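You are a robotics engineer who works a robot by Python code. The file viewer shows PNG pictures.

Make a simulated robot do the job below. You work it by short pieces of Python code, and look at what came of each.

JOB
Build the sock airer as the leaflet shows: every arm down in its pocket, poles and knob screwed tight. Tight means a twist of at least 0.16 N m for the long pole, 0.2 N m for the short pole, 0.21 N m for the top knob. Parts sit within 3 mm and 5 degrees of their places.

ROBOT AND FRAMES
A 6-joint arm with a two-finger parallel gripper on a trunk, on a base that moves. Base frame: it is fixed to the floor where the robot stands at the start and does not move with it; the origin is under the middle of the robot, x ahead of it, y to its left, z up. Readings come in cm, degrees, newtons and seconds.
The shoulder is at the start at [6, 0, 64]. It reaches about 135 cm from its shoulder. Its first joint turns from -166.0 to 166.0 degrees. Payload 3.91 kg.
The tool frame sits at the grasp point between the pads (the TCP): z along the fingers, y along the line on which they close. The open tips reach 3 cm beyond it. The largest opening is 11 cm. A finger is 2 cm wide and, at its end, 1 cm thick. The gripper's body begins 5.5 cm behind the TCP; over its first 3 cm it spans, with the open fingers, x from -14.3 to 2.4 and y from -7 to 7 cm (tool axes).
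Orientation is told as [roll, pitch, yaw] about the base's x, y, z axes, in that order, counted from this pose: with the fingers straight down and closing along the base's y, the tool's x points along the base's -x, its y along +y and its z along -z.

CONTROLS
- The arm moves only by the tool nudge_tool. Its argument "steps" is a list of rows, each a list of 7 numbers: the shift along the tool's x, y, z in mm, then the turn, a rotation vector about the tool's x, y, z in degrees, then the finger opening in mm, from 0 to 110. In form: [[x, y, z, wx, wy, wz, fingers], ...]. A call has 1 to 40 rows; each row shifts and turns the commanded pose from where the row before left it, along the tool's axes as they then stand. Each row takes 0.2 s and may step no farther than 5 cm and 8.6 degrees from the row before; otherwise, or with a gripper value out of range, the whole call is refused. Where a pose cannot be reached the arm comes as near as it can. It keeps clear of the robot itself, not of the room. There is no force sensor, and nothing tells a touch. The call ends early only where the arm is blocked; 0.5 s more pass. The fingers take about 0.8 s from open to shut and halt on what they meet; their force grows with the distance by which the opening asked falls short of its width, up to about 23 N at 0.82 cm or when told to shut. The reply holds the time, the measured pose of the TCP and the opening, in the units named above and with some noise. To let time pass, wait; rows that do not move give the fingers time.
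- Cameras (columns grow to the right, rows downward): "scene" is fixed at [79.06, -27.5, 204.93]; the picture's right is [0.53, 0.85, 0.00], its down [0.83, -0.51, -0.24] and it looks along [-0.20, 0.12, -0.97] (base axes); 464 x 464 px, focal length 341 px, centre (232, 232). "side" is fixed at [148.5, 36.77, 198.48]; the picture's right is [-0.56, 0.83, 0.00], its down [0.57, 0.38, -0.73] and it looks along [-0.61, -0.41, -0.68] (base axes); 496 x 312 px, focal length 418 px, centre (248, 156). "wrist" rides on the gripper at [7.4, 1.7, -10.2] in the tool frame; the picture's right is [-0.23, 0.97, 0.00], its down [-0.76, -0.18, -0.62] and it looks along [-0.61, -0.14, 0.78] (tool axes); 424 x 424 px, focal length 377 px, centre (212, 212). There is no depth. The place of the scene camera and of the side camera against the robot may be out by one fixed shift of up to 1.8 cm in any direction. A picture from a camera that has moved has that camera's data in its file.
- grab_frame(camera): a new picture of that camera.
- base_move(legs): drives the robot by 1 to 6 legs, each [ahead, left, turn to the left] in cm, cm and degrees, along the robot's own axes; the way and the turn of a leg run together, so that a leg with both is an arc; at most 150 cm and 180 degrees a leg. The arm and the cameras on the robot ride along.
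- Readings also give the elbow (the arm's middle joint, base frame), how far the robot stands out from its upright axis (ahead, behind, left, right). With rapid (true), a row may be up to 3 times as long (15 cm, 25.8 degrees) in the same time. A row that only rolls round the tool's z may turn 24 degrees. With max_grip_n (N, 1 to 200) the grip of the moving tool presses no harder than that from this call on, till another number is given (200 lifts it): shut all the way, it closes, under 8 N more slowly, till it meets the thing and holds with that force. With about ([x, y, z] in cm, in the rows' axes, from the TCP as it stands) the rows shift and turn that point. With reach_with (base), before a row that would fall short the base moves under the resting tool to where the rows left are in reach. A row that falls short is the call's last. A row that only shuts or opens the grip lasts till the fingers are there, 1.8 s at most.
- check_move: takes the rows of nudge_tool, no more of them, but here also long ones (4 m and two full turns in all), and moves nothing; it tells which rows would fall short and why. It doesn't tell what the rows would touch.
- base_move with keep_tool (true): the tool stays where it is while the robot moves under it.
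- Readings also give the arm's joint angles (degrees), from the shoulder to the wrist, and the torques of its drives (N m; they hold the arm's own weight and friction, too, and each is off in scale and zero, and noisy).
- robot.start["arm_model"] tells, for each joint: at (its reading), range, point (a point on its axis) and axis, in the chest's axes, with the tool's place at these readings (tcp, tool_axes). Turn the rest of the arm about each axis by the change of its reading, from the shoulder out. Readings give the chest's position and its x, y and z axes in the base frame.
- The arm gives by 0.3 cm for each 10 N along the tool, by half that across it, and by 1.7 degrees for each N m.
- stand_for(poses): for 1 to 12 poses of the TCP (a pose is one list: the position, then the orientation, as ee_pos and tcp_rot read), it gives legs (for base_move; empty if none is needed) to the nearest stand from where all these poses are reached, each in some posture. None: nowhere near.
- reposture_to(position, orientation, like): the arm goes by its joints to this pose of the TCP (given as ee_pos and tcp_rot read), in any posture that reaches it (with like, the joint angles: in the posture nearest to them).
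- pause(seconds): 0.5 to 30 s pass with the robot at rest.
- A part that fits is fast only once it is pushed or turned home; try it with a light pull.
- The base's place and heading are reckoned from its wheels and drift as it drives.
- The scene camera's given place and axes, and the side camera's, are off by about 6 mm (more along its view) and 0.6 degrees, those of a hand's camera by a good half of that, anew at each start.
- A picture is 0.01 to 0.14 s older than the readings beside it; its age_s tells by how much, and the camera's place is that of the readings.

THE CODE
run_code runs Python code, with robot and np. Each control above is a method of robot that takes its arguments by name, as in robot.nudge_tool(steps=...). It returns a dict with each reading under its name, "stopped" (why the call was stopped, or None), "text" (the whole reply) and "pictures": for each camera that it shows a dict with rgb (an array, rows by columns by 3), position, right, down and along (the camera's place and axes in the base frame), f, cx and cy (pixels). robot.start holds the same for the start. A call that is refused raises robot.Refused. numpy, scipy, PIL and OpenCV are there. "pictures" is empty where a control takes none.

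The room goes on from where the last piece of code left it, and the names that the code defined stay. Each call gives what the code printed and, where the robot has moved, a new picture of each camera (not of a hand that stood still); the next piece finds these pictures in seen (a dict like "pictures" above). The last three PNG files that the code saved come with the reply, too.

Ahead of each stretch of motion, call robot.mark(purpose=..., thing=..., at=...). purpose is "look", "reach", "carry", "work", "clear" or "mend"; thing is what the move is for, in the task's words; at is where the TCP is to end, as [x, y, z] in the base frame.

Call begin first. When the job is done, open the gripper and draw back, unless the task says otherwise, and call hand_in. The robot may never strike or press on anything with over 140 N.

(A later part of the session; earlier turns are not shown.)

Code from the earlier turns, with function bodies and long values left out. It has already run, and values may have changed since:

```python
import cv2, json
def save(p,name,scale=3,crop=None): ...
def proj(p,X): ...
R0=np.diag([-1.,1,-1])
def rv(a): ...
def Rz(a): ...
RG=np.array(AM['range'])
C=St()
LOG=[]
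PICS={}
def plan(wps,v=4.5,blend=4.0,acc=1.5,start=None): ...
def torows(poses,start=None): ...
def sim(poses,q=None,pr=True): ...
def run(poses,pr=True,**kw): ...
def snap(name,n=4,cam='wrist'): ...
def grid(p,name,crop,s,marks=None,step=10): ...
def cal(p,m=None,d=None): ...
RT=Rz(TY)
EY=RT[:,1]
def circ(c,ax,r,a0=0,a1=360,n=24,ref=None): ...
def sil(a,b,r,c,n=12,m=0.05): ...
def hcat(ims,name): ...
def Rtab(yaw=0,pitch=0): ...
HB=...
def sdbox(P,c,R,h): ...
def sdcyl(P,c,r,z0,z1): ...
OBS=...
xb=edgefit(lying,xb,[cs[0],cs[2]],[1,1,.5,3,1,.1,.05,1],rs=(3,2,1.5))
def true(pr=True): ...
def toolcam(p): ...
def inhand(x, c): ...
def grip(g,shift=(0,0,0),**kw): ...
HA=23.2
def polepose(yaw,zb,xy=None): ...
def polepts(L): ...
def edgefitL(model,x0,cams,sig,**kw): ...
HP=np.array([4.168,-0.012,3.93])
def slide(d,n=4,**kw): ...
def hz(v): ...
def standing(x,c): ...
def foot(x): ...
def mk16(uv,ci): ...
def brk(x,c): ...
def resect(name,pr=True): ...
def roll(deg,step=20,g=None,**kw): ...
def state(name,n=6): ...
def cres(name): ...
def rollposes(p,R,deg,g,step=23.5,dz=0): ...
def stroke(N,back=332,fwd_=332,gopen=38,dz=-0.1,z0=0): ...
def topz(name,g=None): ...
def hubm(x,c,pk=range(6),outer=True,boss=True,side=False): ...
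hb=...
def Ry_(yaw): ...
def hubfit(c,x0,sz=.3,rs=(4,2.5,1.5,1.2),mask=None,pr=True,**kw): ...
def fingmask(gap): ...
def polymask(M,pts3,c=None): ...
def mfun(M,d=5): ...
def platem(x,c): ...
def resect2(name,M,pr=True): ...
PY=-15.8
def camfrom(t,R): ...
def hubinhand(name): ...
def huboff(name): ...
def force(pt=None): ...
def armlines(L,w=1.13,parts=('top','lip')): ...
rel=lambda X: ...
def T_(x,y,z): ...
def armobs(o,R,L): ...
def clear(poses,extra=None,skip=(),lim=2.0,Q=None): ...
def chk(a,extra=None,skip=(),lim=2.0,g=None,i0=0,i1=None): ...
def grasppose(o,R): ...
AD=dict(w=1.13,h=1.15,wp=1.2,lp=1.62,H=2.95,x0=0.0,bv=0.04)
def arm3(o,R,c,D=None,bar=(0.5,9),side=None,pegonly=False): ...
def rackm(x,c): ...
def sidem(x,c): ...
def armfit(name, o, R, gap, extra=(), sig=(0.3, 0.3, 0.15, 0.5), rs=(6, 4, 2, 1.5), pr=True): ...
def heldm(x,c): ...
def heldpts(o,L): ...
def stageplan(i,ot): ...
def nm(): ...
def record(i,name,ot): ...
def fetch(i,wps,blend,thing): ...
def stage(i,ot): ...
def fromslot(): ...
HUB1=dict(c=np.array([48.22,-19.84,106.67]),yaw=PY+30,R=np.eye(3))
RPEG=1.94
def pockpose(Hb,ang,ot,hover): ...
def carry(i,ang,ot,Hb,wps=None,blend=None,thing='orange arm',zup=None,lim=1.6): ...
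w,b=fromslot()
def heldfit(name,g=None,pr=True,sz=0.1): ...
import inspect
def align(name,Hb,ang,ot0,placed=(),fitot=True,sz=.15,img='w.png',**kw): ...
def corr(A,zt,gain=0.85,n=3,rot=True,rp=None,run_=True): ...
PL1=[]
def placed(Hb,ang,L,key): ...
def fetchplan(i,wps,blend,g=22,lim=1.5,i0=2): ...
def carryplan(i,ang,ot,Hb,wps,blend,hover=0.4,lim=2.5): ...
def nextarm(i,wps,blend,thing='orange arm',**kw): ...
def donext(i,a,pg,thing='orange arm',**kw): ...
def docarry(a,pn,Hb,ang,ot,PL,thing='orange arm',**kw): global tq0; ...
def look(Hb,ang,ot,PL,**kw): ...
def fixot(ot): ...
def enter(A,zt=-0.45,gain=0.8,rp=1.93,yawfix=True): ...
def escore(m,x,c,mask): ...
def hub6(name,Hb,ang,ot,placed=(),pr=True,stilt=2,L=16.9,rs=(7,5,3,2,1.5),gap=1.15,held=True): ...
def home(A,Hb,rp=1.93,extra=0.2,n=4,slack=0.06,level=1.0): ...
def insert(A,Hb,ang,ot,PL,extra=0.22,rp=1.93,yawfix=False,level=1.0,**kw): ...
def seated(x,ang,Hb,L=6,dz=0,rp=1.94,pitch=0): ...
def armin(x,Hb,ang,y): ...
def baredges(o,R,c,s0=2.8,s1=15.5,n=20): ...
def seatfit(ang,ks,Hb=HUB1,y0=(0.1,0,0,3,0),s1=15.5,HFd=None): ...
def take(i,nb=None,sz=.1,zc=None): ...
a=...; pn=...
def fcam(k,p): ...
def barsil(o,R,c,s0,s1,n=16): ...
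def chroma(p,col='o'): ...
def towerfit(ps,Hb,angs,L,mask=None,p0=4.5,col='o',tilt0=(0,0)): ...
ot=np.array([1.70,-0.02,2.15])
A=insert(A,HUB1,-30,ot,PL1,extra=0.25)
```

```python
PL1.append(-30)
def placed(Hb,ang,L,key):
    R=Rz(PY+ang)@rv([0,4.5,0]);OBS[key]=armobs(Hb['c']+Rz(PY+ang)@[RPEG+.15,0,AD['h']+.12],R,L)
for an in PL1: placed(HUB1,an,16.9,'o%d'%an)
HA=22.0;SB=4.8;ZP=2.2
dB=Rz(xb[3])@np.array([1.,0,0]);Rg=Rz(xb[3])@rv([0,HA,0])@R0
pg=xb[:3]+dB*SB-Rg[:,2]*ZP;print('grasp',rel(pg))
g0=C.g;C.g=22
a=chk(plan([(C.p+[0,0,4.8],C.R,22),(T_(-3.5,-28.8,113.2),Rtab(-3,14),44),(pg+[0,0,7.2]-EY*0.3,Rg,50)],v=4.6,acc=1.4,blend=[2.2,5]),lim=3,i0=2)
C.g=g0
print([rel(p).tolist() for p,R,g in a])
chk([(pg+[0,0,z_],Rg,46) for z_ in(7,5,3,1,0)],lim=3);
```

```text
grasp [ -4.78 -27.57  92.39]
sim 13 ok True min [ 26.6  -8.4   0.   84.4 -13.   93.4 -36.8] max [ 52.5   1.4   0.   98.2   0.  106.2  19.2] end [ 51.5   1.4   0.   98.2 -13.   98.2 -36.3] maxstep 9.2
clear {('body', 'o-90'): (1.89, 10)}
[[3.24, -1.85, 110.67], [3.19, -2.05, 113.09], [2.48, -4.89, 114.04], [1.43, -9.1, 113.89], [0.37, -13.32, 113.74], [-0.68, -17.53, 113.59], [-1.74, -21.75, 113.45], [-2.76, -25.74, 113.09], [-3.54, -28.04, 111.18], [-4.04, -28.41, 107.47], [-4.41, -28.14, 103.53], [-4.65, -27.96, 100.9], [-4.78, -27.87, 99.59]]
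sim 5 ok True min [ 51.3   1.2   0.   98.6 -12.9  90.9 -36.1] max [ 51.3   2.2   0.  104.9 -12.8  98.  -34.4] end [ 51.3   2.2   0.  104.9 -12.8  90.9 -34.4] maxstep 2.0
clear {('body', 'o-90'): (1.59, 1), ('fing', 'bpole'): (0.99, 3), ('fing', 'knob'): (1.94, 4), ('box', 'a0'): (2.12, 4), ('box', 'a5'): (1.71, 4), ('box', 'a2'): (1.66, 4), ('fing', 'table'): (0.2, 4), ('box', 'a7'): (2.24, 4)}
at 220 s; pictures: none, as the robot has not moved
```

```python
robot.mark(purpose='clear',thing='orange arm',at=(C.p+[0,0,4]).round(1).tolist())
grip(22)
robot.mark(purpose='reach',thing='short blue pole',at=pg.round(1).tolist())
run(a);true();k=nm();snap(k,6);print(k)
c=cal(PICS[k]);print(len(xb))
def lyb(x,c):
    a=x[:3];d=Rz(x[3])@np.array([1.,0,0]);r=1.33;v=c['position']-a
    return sil(a+d*3.1,a+d*6.3,r,c)+sil(a,a+d*0.8,r,c,4)+[circ(a,d,r,-75,75,14,v)]
x=edgefitL(lyb,xb[:4],[c],[.3,.3,.1,1],rs=(8,5,3,2,1.5),thr=0.5,mask=mfun(fingmask(5.0)))
print(rel(x[:3]),rel(xb[:3]))
grid(c,'w.png',(0,0,424,300),3,[proj(c,l) for l in lyb(x,c)],20);
```

```text
t 220.9 stop None pos [50.9, -22.41, 109.67] err [0.04 0.05 0.33] [ 0.21 -0.07  0.1 ] gap 2.2 q [26.6, -8.9, 0.0, 96.2, 0.2, 92.6, 19.0] tq [0.22, -15.37, -0.62, -17.53, 0.1, 0.1, 0.14]
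t 224.2 stop None pos [36.31, -45.55, 100.02] err [-0.03 -0.06  0.43] [ 0.09 -0.02  0.08] gap 5.03 q [51.7, 0.9, 0.0, 98.1, -13.0, 98.6, -36.6] tq [0.43, -26.96, -0.71, -17.87, -0.26, 0.43, 0.05]
true [ 36.34 -45.58  99.94] true-cmd [ 0.   -0.09  0.35] [ 0.12 -0.06 -0.07]
w94
8
fit [ 30.991 -43.767  90.346 -15.267] n 46 medres 0.09 inl 0.98
[-10.39 -27.6   90.35] [-10.4  -27.58  90.35]
at 224 s; pictures: scene, wrist, side, w.png
```

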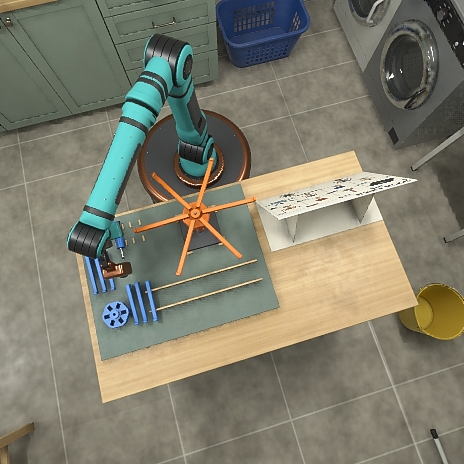

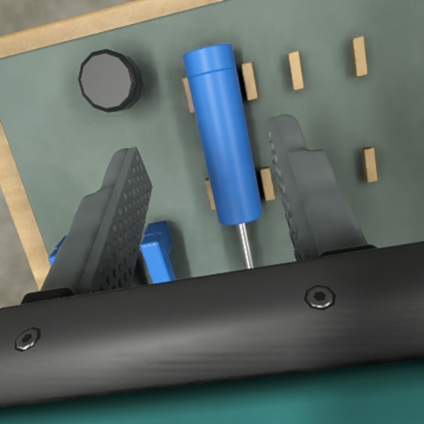

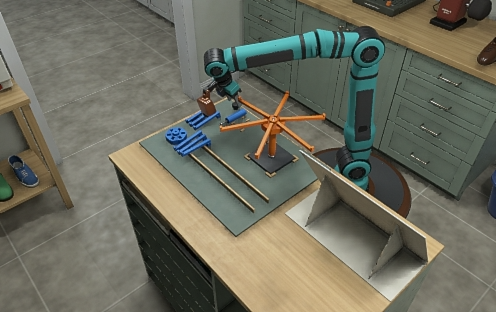

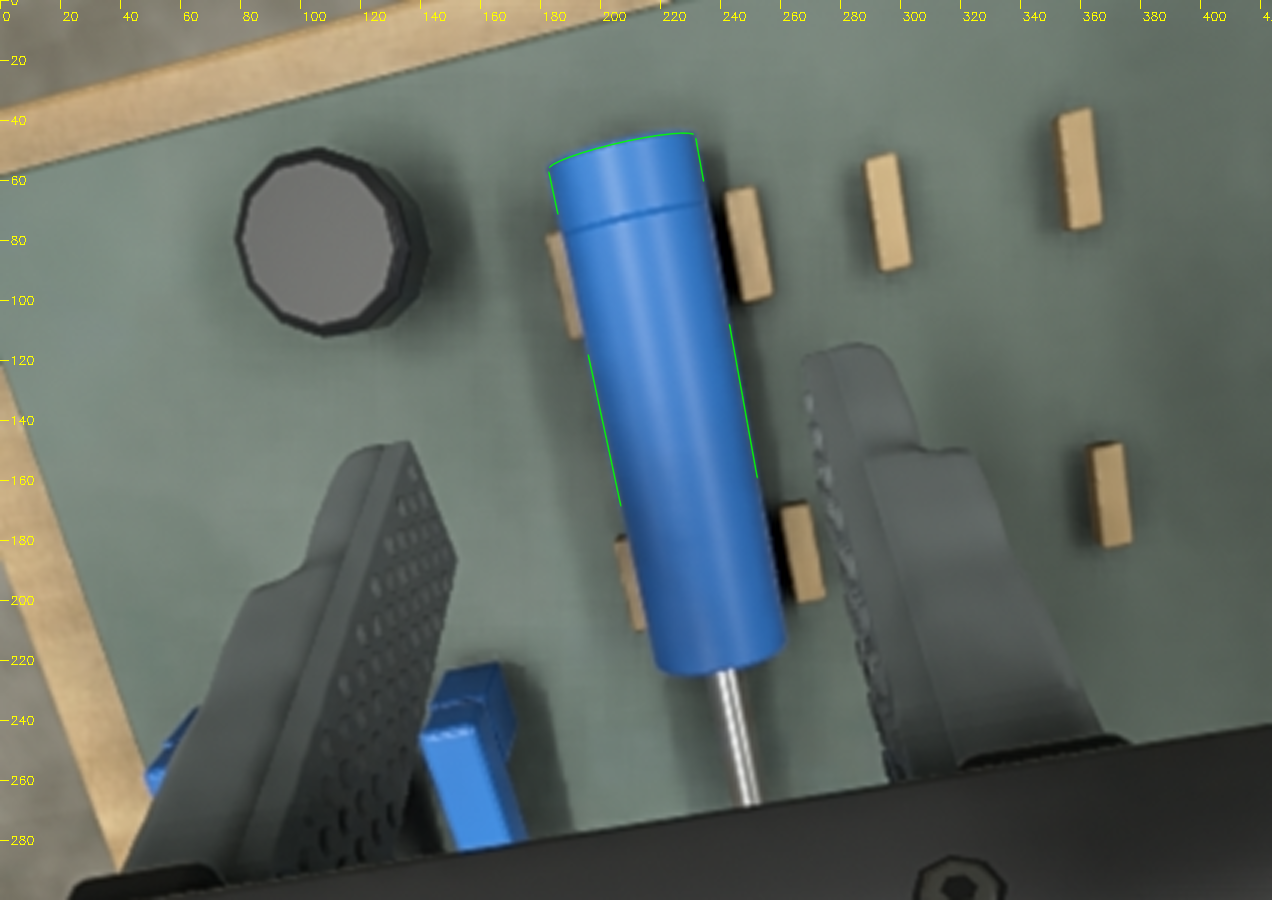

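```python
KN='w94';xb2=x.copy()
dB=Rz(-15.1)@np.array([1.,0,0]);pg=x[:3]+dB*SB-Rg[:,2]*ZP-np.r_[(c['t']-C.p)[:2]*0.7,0.08]
a=chk(plan([(pg+[0,0,2.0],Rg,46),(pg,Rg,46)],v=3,acc=1.2,blend=1.0),lim=1.5)
run(a+[(pg,Rg,0)]);true();k=nm();snap(k,8);tc=toolcam(PICS[k])
b0=np.array([SB*np.cos(np.radians(HA)),0,ZP+SB*np.sin(np.radians(HA))])
x4=edgefitL(inhand,np.r_[b0,HA,0,1.33],[tc],[.3,.2,.3,1,.5,.01],rs=(8,5,3,2,1.5),thr=0.5,mask=mfun(fingmask(2.65)))
print(b0);grid(tc,'w.png',(100,0,330,260),4,[proj(tc,l) for l in inhand(x4,tc)],20);
```

```text
sim 5 ok True min [ 51.3   1.4   0.   99.1 -13.   90.9 -36.1] max [ 51.5   2.2   0.  105.  -12.8  97.3 -34.4] end [ 51.3   2.2   0.  105.  -12.8  90.9 -34.4] maxstep 2.0999999999999943
clear {('fing', 'bpole'): (0.96, 3), ('fing', 'table'): (0.12, 4)}
t 226.1 stop None pos [36.42, -45.27, 92.5] err [-0.   -0.1   0.19] [0.26 0.24 0.04] gap 2.56 q [51.4, 1.9, 0.0, 104.9, -12.8, 91.4, -34.8] tq [1.02, -25.86, -1.01, -19.01, -0.54, -0.19, 0.0]
true [ 36.36 -45.26  92.59] true-cmd [-0.06 -0.09  0.28] [ 0.34  0.37 -0.  ]
fit [ 4.396  0.013  4.01  21.335  0.136  1.33 ] n 46 medres 0.09 inl 0.98
[4.4504825  0.         3.99811165]
at 226 s; pictures: scene, wrist, side, w.png
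```

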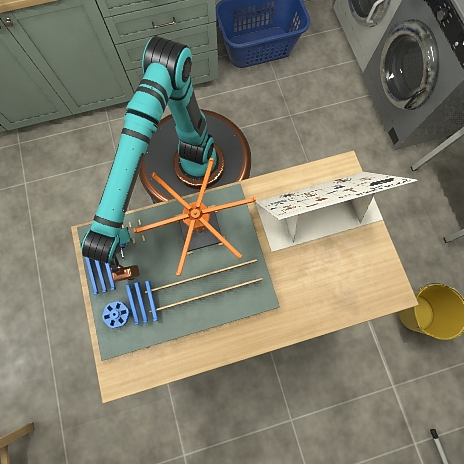

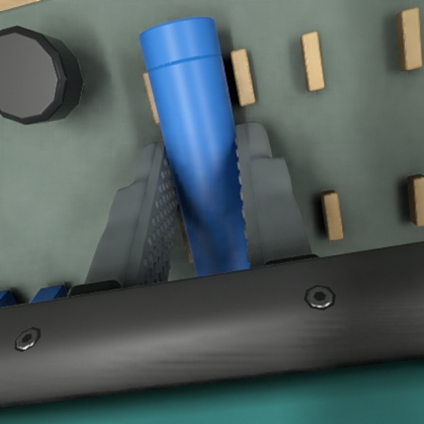

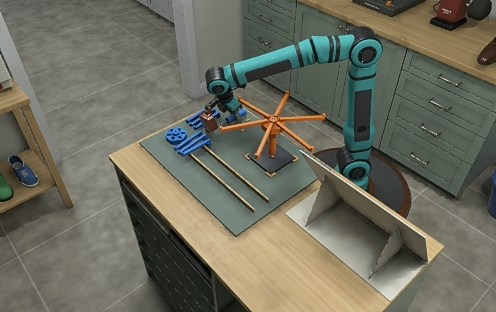

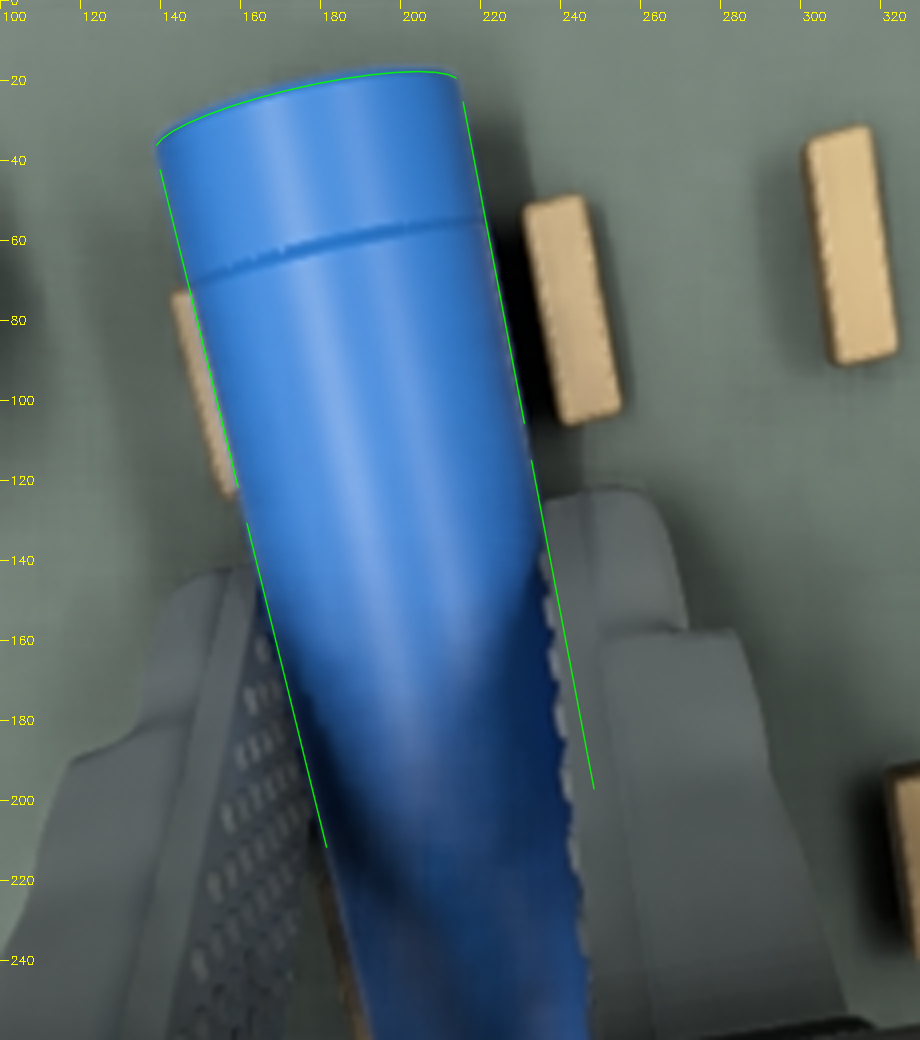

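```python
HP=np.array([4.40,0.01,4.01]);HA=22.0;LP=9.47;ZMAT=89.03
OBS.pop('bpole',None)
SP=T_(-5.4,-27.8,0)[:2];Y0=15
ph,Rh=polepose(Y0,ZMAT+0.5,SP)
pm,Rm=polepose(Y0*0.5,0,SP);Rm=Rtab(Y0*0.4,-25)
gpt=np.array([0,0,2.23])
wp=[(C.p+[0,0,2.0],C.R,0),(np.r_[SP-EY[:2]*0.7,94.6]-Rm@gpt,Rm,0),(ph+[0,0,0.5],Rtab(Y0*0.93,HA-90+5),0),(ph,Rh,0)]
a=chk(plan(wp,v=4.5,acc=1.5,blend=[1.5,8,1.5]),polepts(LP),g=27,lim=3,i0=1)
print(len(a),[rel(p).tolist() for p,R,g in a])
ok,Q=sim(a)
# regrip path
OBS['bpole']=lambda P:np.minimum(sdcyl(P,np.r_[SP,ZMAT],np.r_[SP,ZMAT+LP],1.34),sdcyl(P,np.r_[SP,ZMAT],np.r_[SP,ZMAT+LP+4.1],0.4))
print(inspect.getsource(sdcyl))
def regripplan(p0,R0_,YT=127):
    top=np.r_[SP,ZMAT+LP];Ra=Rtab(45,-45);Rb=Rtab(95,-17);Rc=Rtab(YT,0)
    return plan([(top+[0,0,-0.5]-Ra@[0,0,1.0],Ra,58),(top+[0,0,0.8]-Rb@[0,0,0.3],Rb,56),(top+[0,0,0.6],Rc@rv([0,0,3]),50),(top+[0,0,-0.1],Rc,48)],v=4.6,acc=1.5,blend=[8,8,1.2],start=(p0,R0_,56))
b=regripplan(ph-[0,0,0.5],Rh);ok,Q2=sim(b,Q[-1]);clear(b,None,(),3,Q2);print(len(b))
```

```text
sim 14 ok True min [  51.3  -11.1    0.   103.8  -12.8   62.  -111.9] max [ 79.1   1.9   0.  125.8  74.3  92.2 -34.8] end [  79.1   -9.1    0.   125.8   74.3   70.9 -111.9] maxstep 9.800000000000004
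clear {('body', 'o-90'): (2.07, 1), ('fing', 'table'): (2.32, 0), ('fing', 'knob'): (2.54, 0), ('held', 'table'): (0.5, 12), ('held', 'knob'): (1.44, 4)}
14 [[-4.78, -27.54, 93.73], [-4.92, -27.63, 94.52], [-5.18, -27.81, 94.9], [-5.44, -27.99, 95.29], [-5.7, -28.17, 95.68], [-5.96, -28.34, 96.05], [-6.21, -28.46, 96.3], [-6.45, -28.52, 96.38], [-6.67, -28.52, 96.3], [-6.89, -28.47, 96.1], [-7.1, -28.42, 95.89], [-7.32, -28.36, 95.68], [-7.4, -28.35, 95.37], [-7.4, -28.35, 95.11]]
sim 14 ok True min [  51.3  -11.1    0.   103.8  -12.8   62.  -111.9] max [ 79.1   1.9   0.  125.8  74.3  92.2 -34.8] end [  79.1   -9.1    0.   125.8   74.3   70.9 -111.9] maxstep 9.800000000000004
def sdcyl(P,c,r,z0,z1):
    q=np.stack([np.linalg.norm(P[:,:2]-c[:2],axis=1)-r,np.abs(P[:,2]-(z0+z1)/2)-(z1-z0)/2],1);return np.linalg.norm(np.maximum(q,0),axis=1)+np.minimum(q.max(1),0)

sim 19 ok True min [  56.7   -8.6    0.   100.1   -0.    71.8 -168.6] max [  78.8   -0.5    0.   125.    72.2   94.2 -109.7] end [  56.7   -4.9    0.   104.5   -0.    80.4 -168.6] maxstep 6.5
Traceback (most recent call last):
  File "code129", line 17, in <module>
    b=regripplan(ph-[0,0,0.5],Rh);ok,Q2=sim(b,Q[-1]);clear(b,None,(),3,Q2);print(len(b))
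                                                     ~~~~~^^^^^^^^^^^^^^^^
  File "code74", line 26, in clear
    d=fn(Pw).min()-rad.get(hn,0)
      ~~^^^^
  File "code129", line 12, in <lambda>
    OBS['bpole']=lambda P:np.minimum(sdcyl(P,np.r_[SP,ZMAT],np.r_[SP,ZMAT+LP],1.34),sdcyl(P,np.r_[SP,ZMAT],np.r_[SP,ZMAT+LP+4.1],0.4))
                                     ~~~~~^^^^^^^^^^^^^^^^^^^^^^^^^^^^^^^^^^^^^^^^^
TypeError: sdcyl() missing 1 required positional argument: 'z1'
at 226 s; pictures: none, as the robot has not moved
```

```python
OBS['bpole']=lambda P:np.minimum(sdcyl(P,SP,1.34,ZMAT,ZMAT+LP),sdcyl(P,SP,0.4,ZMAT,ZMAT+LP+4.1))
print(RG)
for YT in (118,122):
    b=regripplan(ph-[0,0,0.5],Rh,YT);ok,Q2=sim(b,Q[-1]);clear(b,None,(),3,Q2);print(len(b))
print([rel(p).tolist() for p,R,g in b])
print(robot.check_move(steps=torows(a))['text'][:600])
```

```text
[[-164.  164.]
 [ -84.  118.]
 [   0.    0.]
 [   2.  147.]
 [-164.  164.]
 [-115.  115.]
 [-172.  172.]]
sim 18 ok True min [  56.7   -8.6    0.   100.1   -0.    71.8 -159.6] max [  78.8   -0.5    0.   125.    72.2   94.2 -109.7] end [  56.7   -4.9    0.   104.5   -0.    80.4 -159.6] maxstep 6.5
clear {('fing', 'knob'): (2.8, 0), ('fing', 'bpole'): (1.08, 17), ('body', 'bpole'): (1.3, 17), ('box', 'o-90'): (1.7, 12)}
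18
sim 18 ok True min [  56.7   -8.5    0.   100.2   -0.    71.8 -163.6] max [  78.8   -0.5    0.   125.    72.1   94.2 -109.7] end [  56.7   -4.9    0.   104.5   -0.    80.4 -163.6] maxstep 6.600000000000001
clear {('fing', 'knob'): (2.81, 0), ('fing', 'bpole'): (1.08, 17), ('body', 'bpole'): (1.3, 17), ('box', 'o-90'): (1.74, 11)}
18
[[-7.29, -28.34, 94.89], [-7.09, -28.34, 95.46], [-6.78, -28.33, 96.31], [-6.46, -28.32, 97.18], [-6.18, -28.3, 97.93], [-5.97, -28.27, 98.48], [-5.82, -28.23, 98.83], [-5.74, -28.17, 98.98], [-5.67, -28.11, 99.11], [-5.6, -28.06, 99.23], [-5.53, -28.0, 99.35], [-5.46, -27.94, 99.45], [-5.42, -27.9, 99.47], [-5.4, -27.86, 99.42], [-5.4, -27.84, 99.31], [-5.4, -27.81, 99.18], [-5.4, -27.8, 98.96], [-5.4, -27.8, 98.4]]
every row is in reach
at 226 s; pictures: scene, wrist, side
```

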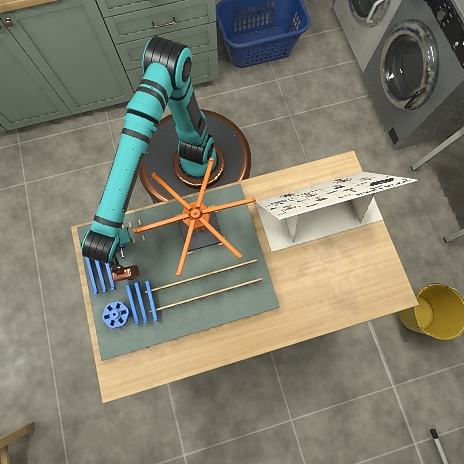

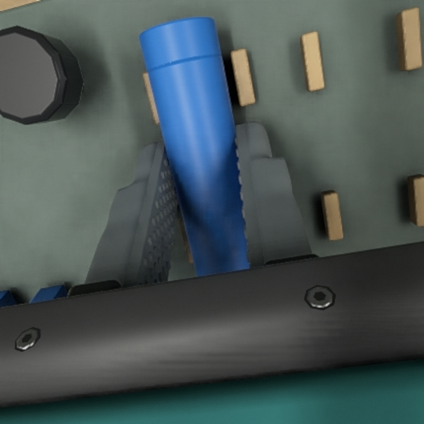

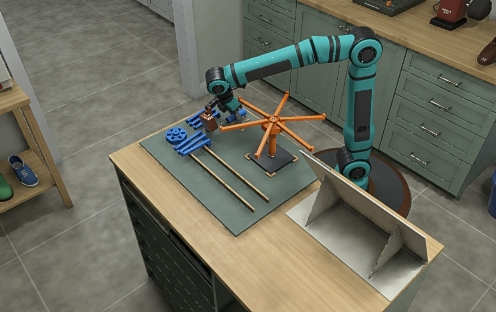

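```python
bp_=OBS.pop('bpole')
OBS['chock']=lambda P:np.min([sdbox(P,T_(xx_,-27.6+yy_,89.4),RT,np.array([1,0.3,0.4])) for xx_ in(-8.35,-2.35) for yy_ in(-1.62,1.62)],0)
wp=[(C.p+[0,0,2.2],C.R,0),(np.r_[SP-EY[:2]*0.5,95.3]-Rm@gpt,Rm,0),(ph+[0,0,0.7],Rtab(Y0*0.93,HA-90+5),0),(ph,Rh,0)]
a=chk(plan(wp,v=4.5,acc=1.5,blend=[1.5,8,1.5]),polepts(LP),g=27,lim=2,i0=1)
robot.mark(purpose='carry',thing='short blue pole',at=(ph-[0,0,0.5]).round(1).tolist())
run(a);t_,R_=true();k=nm();snap(k,8);tq0=np.array(C.r['joint torques']);tc=toolcam(PICS[k])
x5=edgefitL(inhand,x4,[tc],[.3,.2,.3,1,.5,.01],rs=(5,3,2,1.5),thr=0.5,mask=mfun(fingmask(2.65)))
dpole=np.array([-np.cos(np.radians(HA)),0,-np.sin(np.radians(HA))])
print('bottom',rel(t_+R_@x5[:3]),'axis',(R_@dpole).round(3))
grid(tc,'w.png',(60,0,360,260),4,[proj(tc,l) for l in inhand(x5,tc)],20);
```

```text
sim 14 ok True min [  51.3  -11.3    0.   103.6  -12.8   62.5 -111.9] max [ 79.1   1.9   0.  125.8  74.3  92.3 -34.7] end [  79.1   -9.1    0.   125.8   74.3   70.9 -111.9] maxstep 9.899999999999999
clear {('held', 'table'): (0.5, 12), ('held', 'chock'): (0.57, 10), ('body', 'o-90'): (1.94, 1), ('held', 'knob'): (1.59, 4)}
t 229.8 stop None pos [33.76, -45.43, 95.39] err [ 0.08 -0.16  0.28] [ 0.   0.3 -0. ] gap 2.55 q [79.3, -9.4, 0.0, 125.6, 73.9, 71.1, -111.4] tq [-0.56, -16.21, -0.66, -17.8, 1.36, 0.64, 0.04]
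true [ 33.59 -45.5   95.26] true-cmd [-0.09 -0.23  0.15] [-0.02  0.28 -0.03]
fit [ 4.412  0.005  4.043 21.835  0.19   1.329] n 42 medres 0.17 inl 0.83
bottom [ -5.43 -28.05  89.64] axis [0.005 0.    1.   ]
at 230 s; pictures: scene, wrist, side, w.png
```

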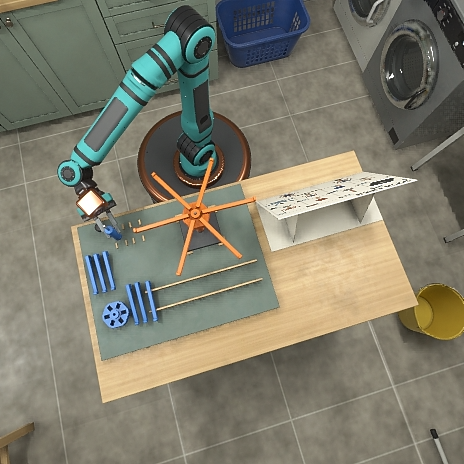

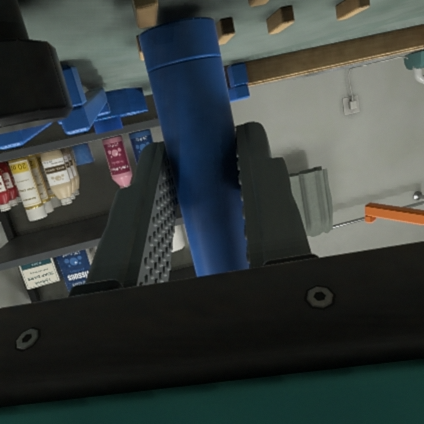

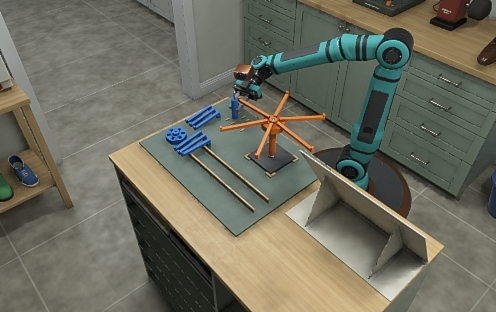

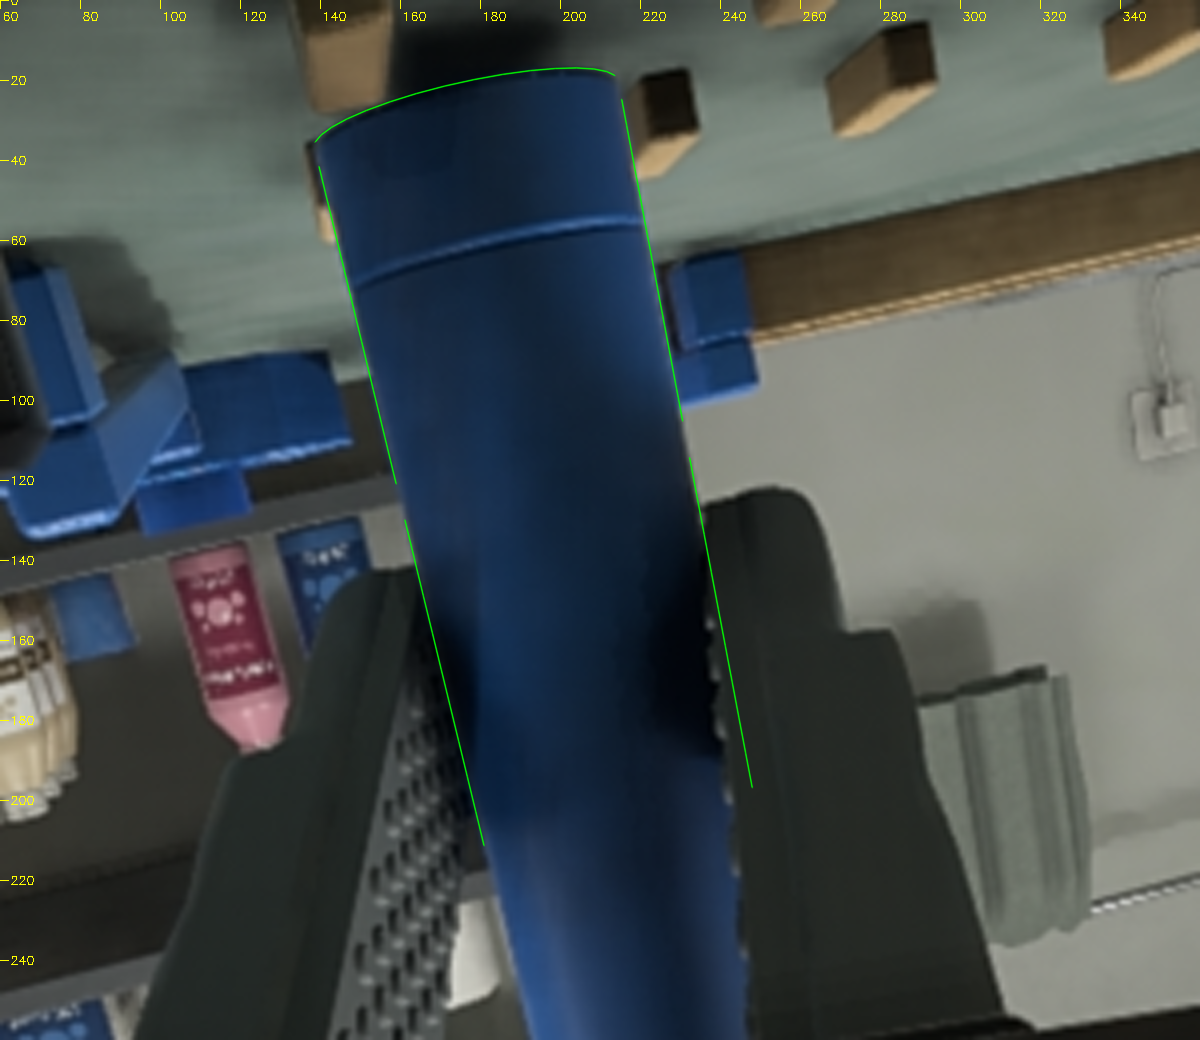

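```python
slide([0,0,-0.7],2);t_,R_=true();print(force([4.4,0,4.0]),'bottom',rel(t_+R_@x5[:3]))
k=nm();snap(k,4);save(PICS[k],'w.png',5,(100,0,330,120))
```

```text
t 230.5 stop None pos [33.77, -45.28, 94.91] err [ 0.09 -0.01  0.5 ] [-0.08  0.1   0.01] gap 2.55 q [79.2, -9.2, 0.0, 126.0, 74.2, 70.9, -112.1] tq [1.12, -14.52, -1.59, -17.31, 0.65, 0.54, 0.27]
true [ 33.67 -45.43  94.86] true-cmd [-0.01 -0.16  0.45] [-0.04  0.27 -0.02]
[ 3.77 -0.76  0.98] bottom [ -5.37 -27.97  89.25]
at 231 s; pictures: scene, wrist, side, w.png
```

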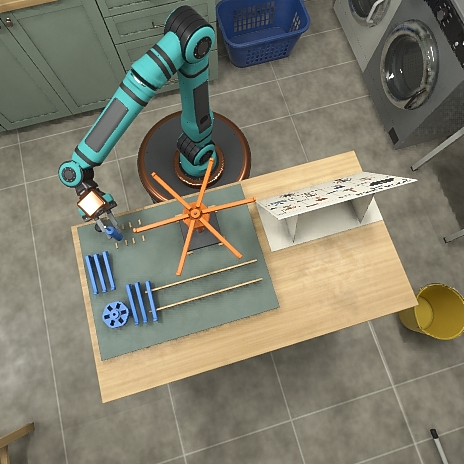

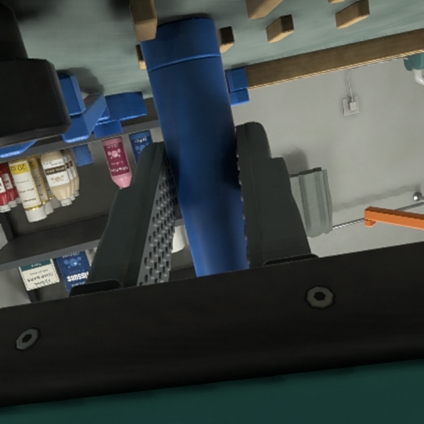

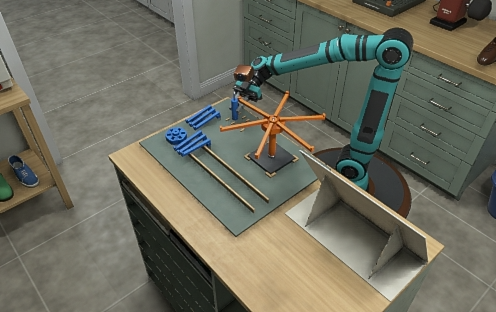

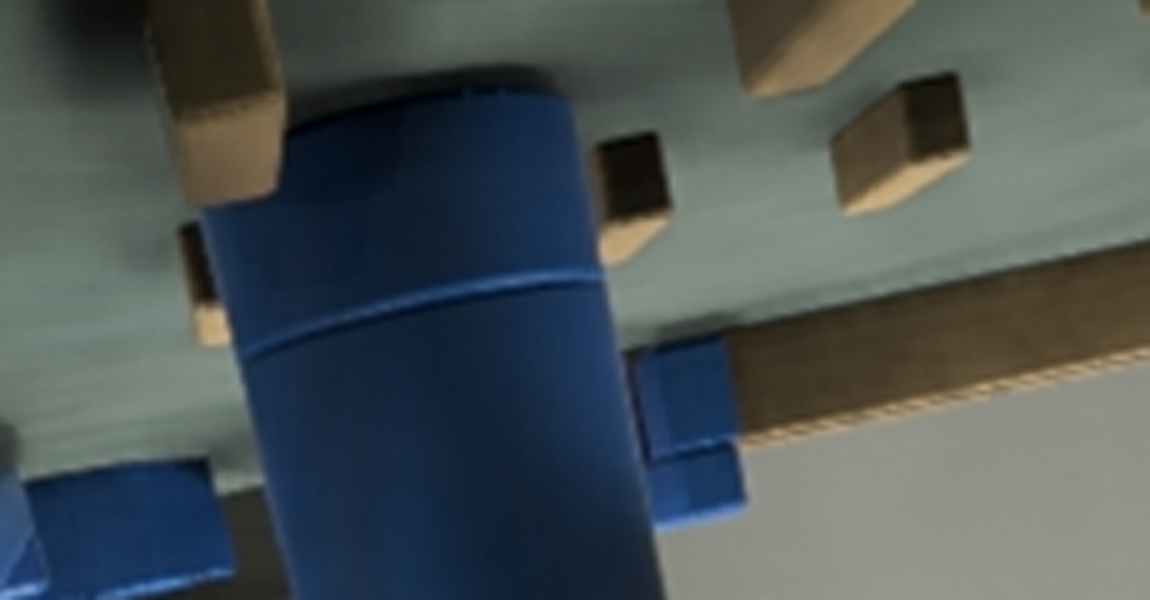

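```python
kp=k;slide([0,0,-0.16],1);robot.pause(seconds=0.5);t_,R_=true();print(force([4.4,0,4.0]),'bottom',rel(t_+R_@x5[:3]))
k=nm();snap(k,4);hcat([grid(PICS[kk],None,(125,0,300,80),4,None,10) for kk in (kp,k)],'w.png')
a_=cv2.cvtColor(PICS[kp]['rgb'].astype(np.float32),cv2.COLOR_RGB2GRAY);b_=cv2.cvtColor(PICS[k]['rgb'].astype(np.float32),cv2.COLOR_RGB2GRAY)
print(cv2.phaseCorrelate(a_[0:64,230:358].copy(),b_[0:64,230:358].copy()))
```

```text
t 230.9 stop None pos [33.74, -45.27, 94.9] err [ 0.06 -0.    0.65] [-0.11  0.   -0.08] gap 2.55 q [79.3, -9.2, 0.0, 126.1, 74.4, 71.0, -112.3] tq [1.52, -13.12, -1.5, -14.53, -0.01, 0.06, 0.05]
true [ 33.74 -45.33  94.89] true-cmd [ 0.06 -0.06  0.64] [-0.07 -0.04 -0.02]
[ 3.25 -0.    5.41] bottom [ -5.3  -27.85  89.29]
((0.790091795085182, 3.727105799475602), 0.42911356734111905)
at 231 s; pictures: scene, wrist, side, w.png
```

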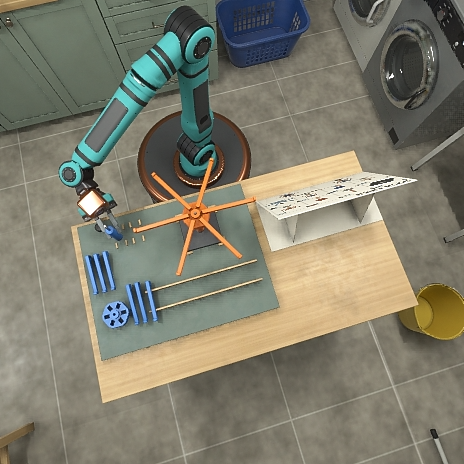

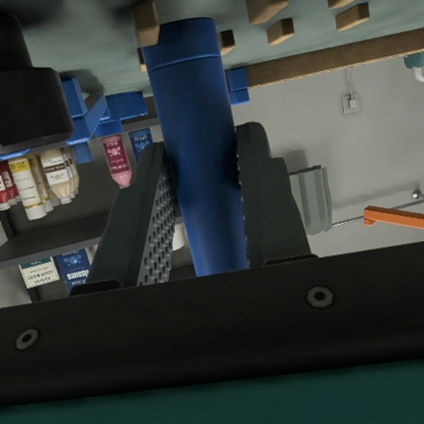

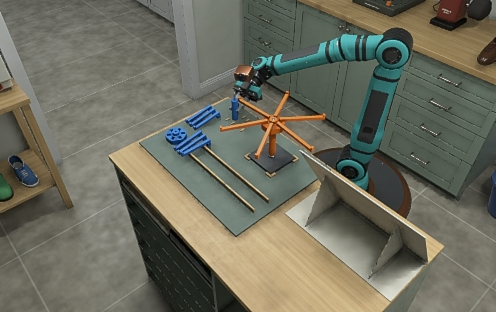

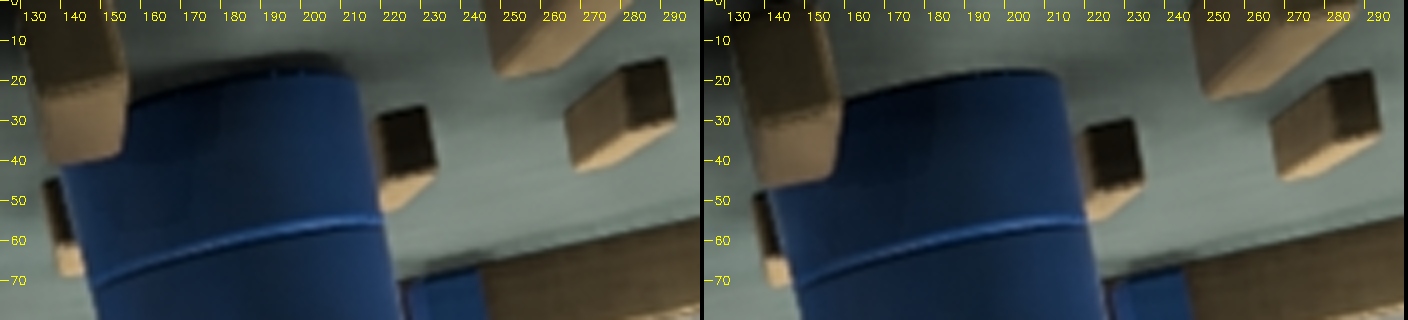

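```python
OBS['bpole']=bp_
robot.mark(purpose='reach',thing='short blue pole',at=np.r_[SP,ZMAT+LP].round(1).tolist())
grip(64);k=nm();snap(k,3);tc=toolcam(PICS[k])
x6=edgefitL(inhand,x5,[tc],[.3,.2,.3,1,.5,.01],rs=(7,5,3,2,1.5),thr=0.5,mask=mfun(fingmask(6.4)))
assert np.abs(x6-x5)[:3].max()<0.5 and abs(x6[3]-x5[3])<2.5 and abs(x6[4]-x5[4])<1.5
def regripplan(YT=120):
    top=np.r_[SP,ZMAT+LP];Ra=Rtab(45,-45);Rb=Rtab(95,-19);Rc=Rtab(YT,0)
    return plan([(top+[0,0,-0.3]-Ra@[0,0,1.0],Ra,68),(top+[0,0,1.2]-Rb@[0,0,0.3],Rb,64),(top+[0,0,0.9],Rc@rv([0,0,3]),54),(top+[0,0,-0.15],Rc,48)],v=4.6,acc=1.5,blend=[8,8,1.2])
b=chk(regripplan(),lim=2.5);run(b);true();k=nm();snap(k,8);tc=toolcam(PICS[k])
xs=edgefitL(standing,[0,0,0,0,0,LP],[tc],[.4,.4,.3,.5,.5,.01],rs=(9,6,4,2,1.5),thr=0.5,mask=mfun(fingmask(4.8)))
grid(tc,'w.png',(100,0,330,300),4,[proj(tc,l) for l in standing(xs,tc)],20);
```

```text
t 232.3 stop None pos [33.71, -45.35, 94.6] err [ 0.03 -0.08  0.35] [-0.04 -0.2   0.01] gap 6.37 q [79.3, -9.1, 0.0, 126.3, 74.6, 71.0, -112.6] tq [0.61, -15.49, -1.63, -18.11, 1.1, 0.64, 0.06]
fit [ 4.332 -0.07   4.079 21.829 -0.006  1.329] n 59 medres 0.17 inl 0.86
sim 18 ok True min [  56.7   -8.4    0.    99.5   -0.    71.7 -161.6] max [  78.8   -0.1    0.   125.2   72.3   95.6 -109.7] end [  56.7   -4.9    0.   104.5   -0.    80.4 -161.6] maxstep 6.599999999999994
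clear {('fing', 'bpole'): (1.08, 17), ('box', 'o-90'): (2.12, 12), ('body', 'bpole'): (1.25, 17)}
t 236.4 stop None pos [35.68, -45.29, 98.67] err [-0.07 -0.03  0.32] [0.17 0.15 0.1 ] gap 4.81 q [56.8, -5.2, 0.0, 104.3, 0.0, 81.0, -161.9] tq [0.87, -21.86, -1.82, -18.36, 0.09, 0.15, -0.03]
true [ 35.67 -45.32  98.51] true-cmd [-0.08 -0.05  0.16] [0.12 0.16 0.08]
fit [-0.059 -0.019  0.377  0.047 -0.149  9.469] n 68 medres 0.12 inl 0.91
at 236 s; pictures: scene, wrist, side, w.png
```

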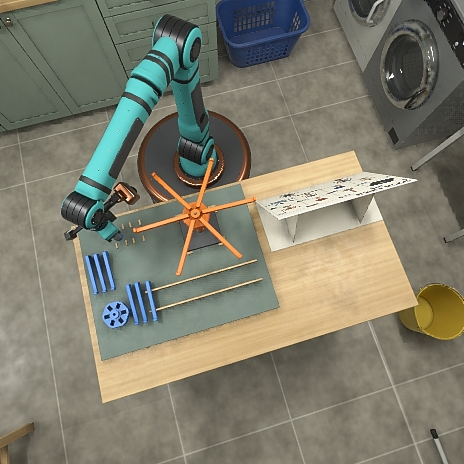

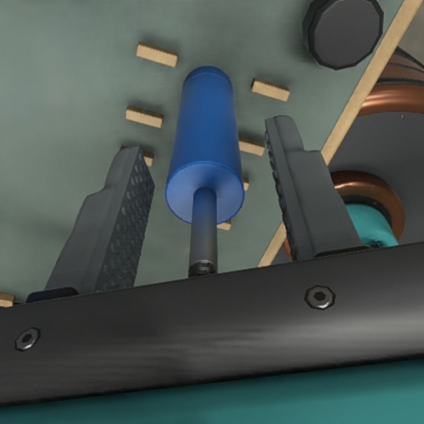

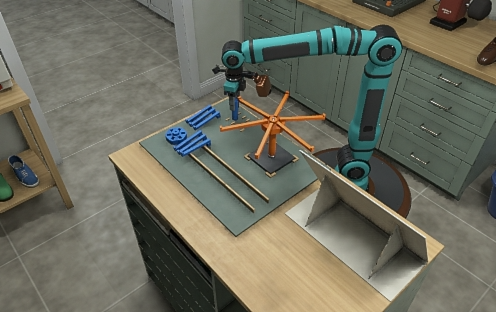

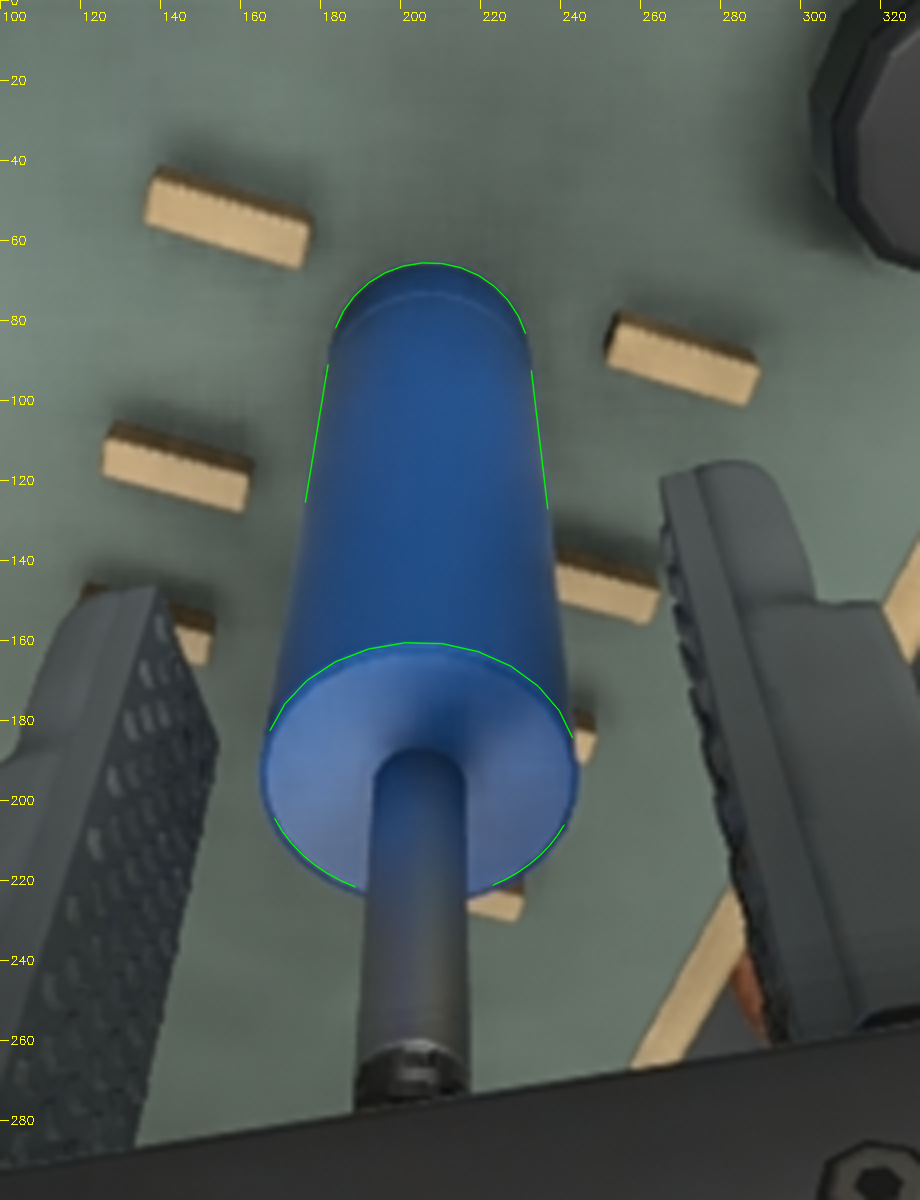

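```python
grip(0,max_grip_n=200);k=nm();snap(k,6);tc=toolcam(PICS[k])
xs=edgefitL(standing,xs,[tc],[.4,.4,.3,.5,.5,.01],rs=(4,2,1.5),thr=0.5,mask=mfun(fingmask(2.65)));FT2=foot(xs);print('foot',FT2)
OBS.pop('bpole')
ppts=np.concatenate([circ([0,0,z_],[0,0,1],1.34,0,330,12) for z_ in np.linspace(0.4,9.85,8)])
Rn=Ry_(134.9);pn=np.r_[HUB1['c'][:2]+[0.05,0.0],108.57+4.6+9.8]
a=chk(plan([(np.r_[C.p[:2],122.3],Rtab(127),0),(pn+[0,0,0.3]-EY*3,Rtab(146),0),(pn,Rn,0)],v=4.7,acc=1.4,blend=[6,3]),ppts,g=27,lim=3,i0=1)
print([rel(p).tolist() for p,R,g in a])
```

```text
t 237.3 stop None pos [35.65, -45.25, 98.71] err [-0.1   0.01  0.36] [ 0.03 -0.1  -0.  ] gap 2.62 q [56.9, -5.4, 0.0, 104.4, 0.1, 80.7, -161.9] tq [-0.4, -19.28, -1.38, -18.92, -0.02, 0.22, 0.01]
fit [-0.077 -0.028  0.336  0.143 -0.212  9.469] n 49 medres 0.1 inl 1.0
foot [-0.05322746 -0.06352064  9.80574788]
sim 14 ok True min [  25.2   -8.6    0.    77.9   -0.    81.8 -167.8] max [  56.7   -2.9    0.   103.2   -0.   107.  -159.9] end [  25.2   -8.6    0.    81.9   -0.   106.7 -160.1] maxstep 5.700000000000003
clear {('held', 'chock'): (2.89, 0)}
[[-5.4, -27.8, 99.7], [-5.4, -27.8, 102.39], [-5.4, -27.8, 106.44], [-5.4, -27.8, 110.96], [-5.4, -27.8, 115.49], [-5.28, -27.24, 119.46], [-4.79, -25.04, 121.82], [-3.95, -21.2, 122.56], [-2.97, -16.78, 122.73], [-2.0, -12.36, 122.9], [-1.03, -7.95, 123.08], [-0.17, -4.0, 123.23], [0.06, -1.34, 123.1], [0.06, 0.01, 122.97]]
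at 237 s; pictures: scene, wrist, side
```

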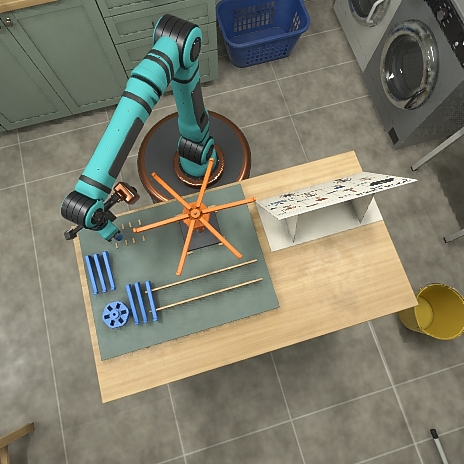

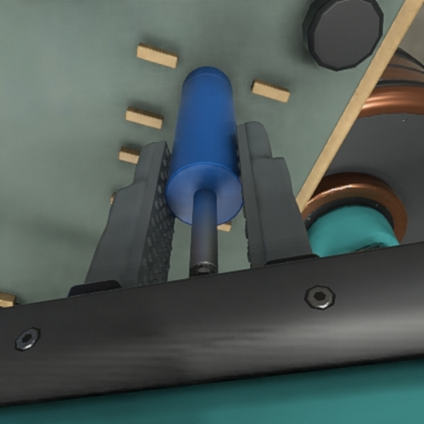

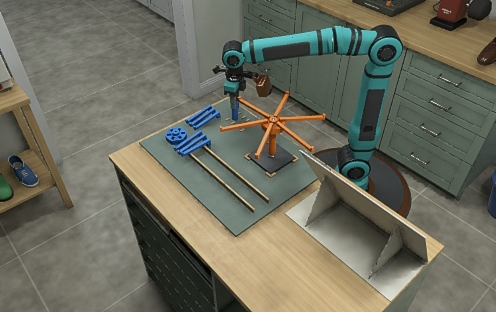

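```python
a=plan([(np.r_[C.p[:2],122.3],Rtab(122),0),(pn+[0,0,0.3]-EY*3,Rtab(146),0),(pn,Rn,0)],v=4.7,acc=1.4,blend=[6,3])
clear(plan([(np.r_[C.p[:2],112],Rtab(121),0)],v=0.5,acc=0.5),ppts,lim=3)
robot.mark(purpose='carry',thing='short blue pole',at=np.r_[pn[:2],118.2].round(1).tolist())
run(chk(a));true();k=nm();snap(k,10);print(k);tq0=np.array(C.r['joint torques']);save(PICS[k],'w.png',5,(110,0,330,190))
```

```text
clear {('held', 'table'): (-0.04, 0), ('held', 'chock'): (0.91, 1)}
sim 14 ok True min [  25.2   -8.6    0.    77.9   -0.    81.8 -163.5] max [  56.7   -2.9    0.   103.2   -0.   107.  -159.9] end [  25.2   -8.6    0.    81.9   -0.   106.7 -160.1] maxstep 5.700000000000003
clear {}
t 238.9 stop None pos [35.82, -44.76, 119.07] err [-12.45 -24.92  -3.9 ] [  0.26   0.16 -27.9 ] gap 2.62 q [56.4, -3.3, 0.0, 80.9, 0.1, 102.6, -163.3] tq [1.28, -21.98, -1.77, -18.2, 0.16, 0.26, -0.01]
true [ 35.92 -44.9  118.97] true-cmd [-12.35 -25.06  -4.  ] [  0.16   0.07 -27.95]
w102
at 239 s; pictures: scene, wrist, side, w.png
```

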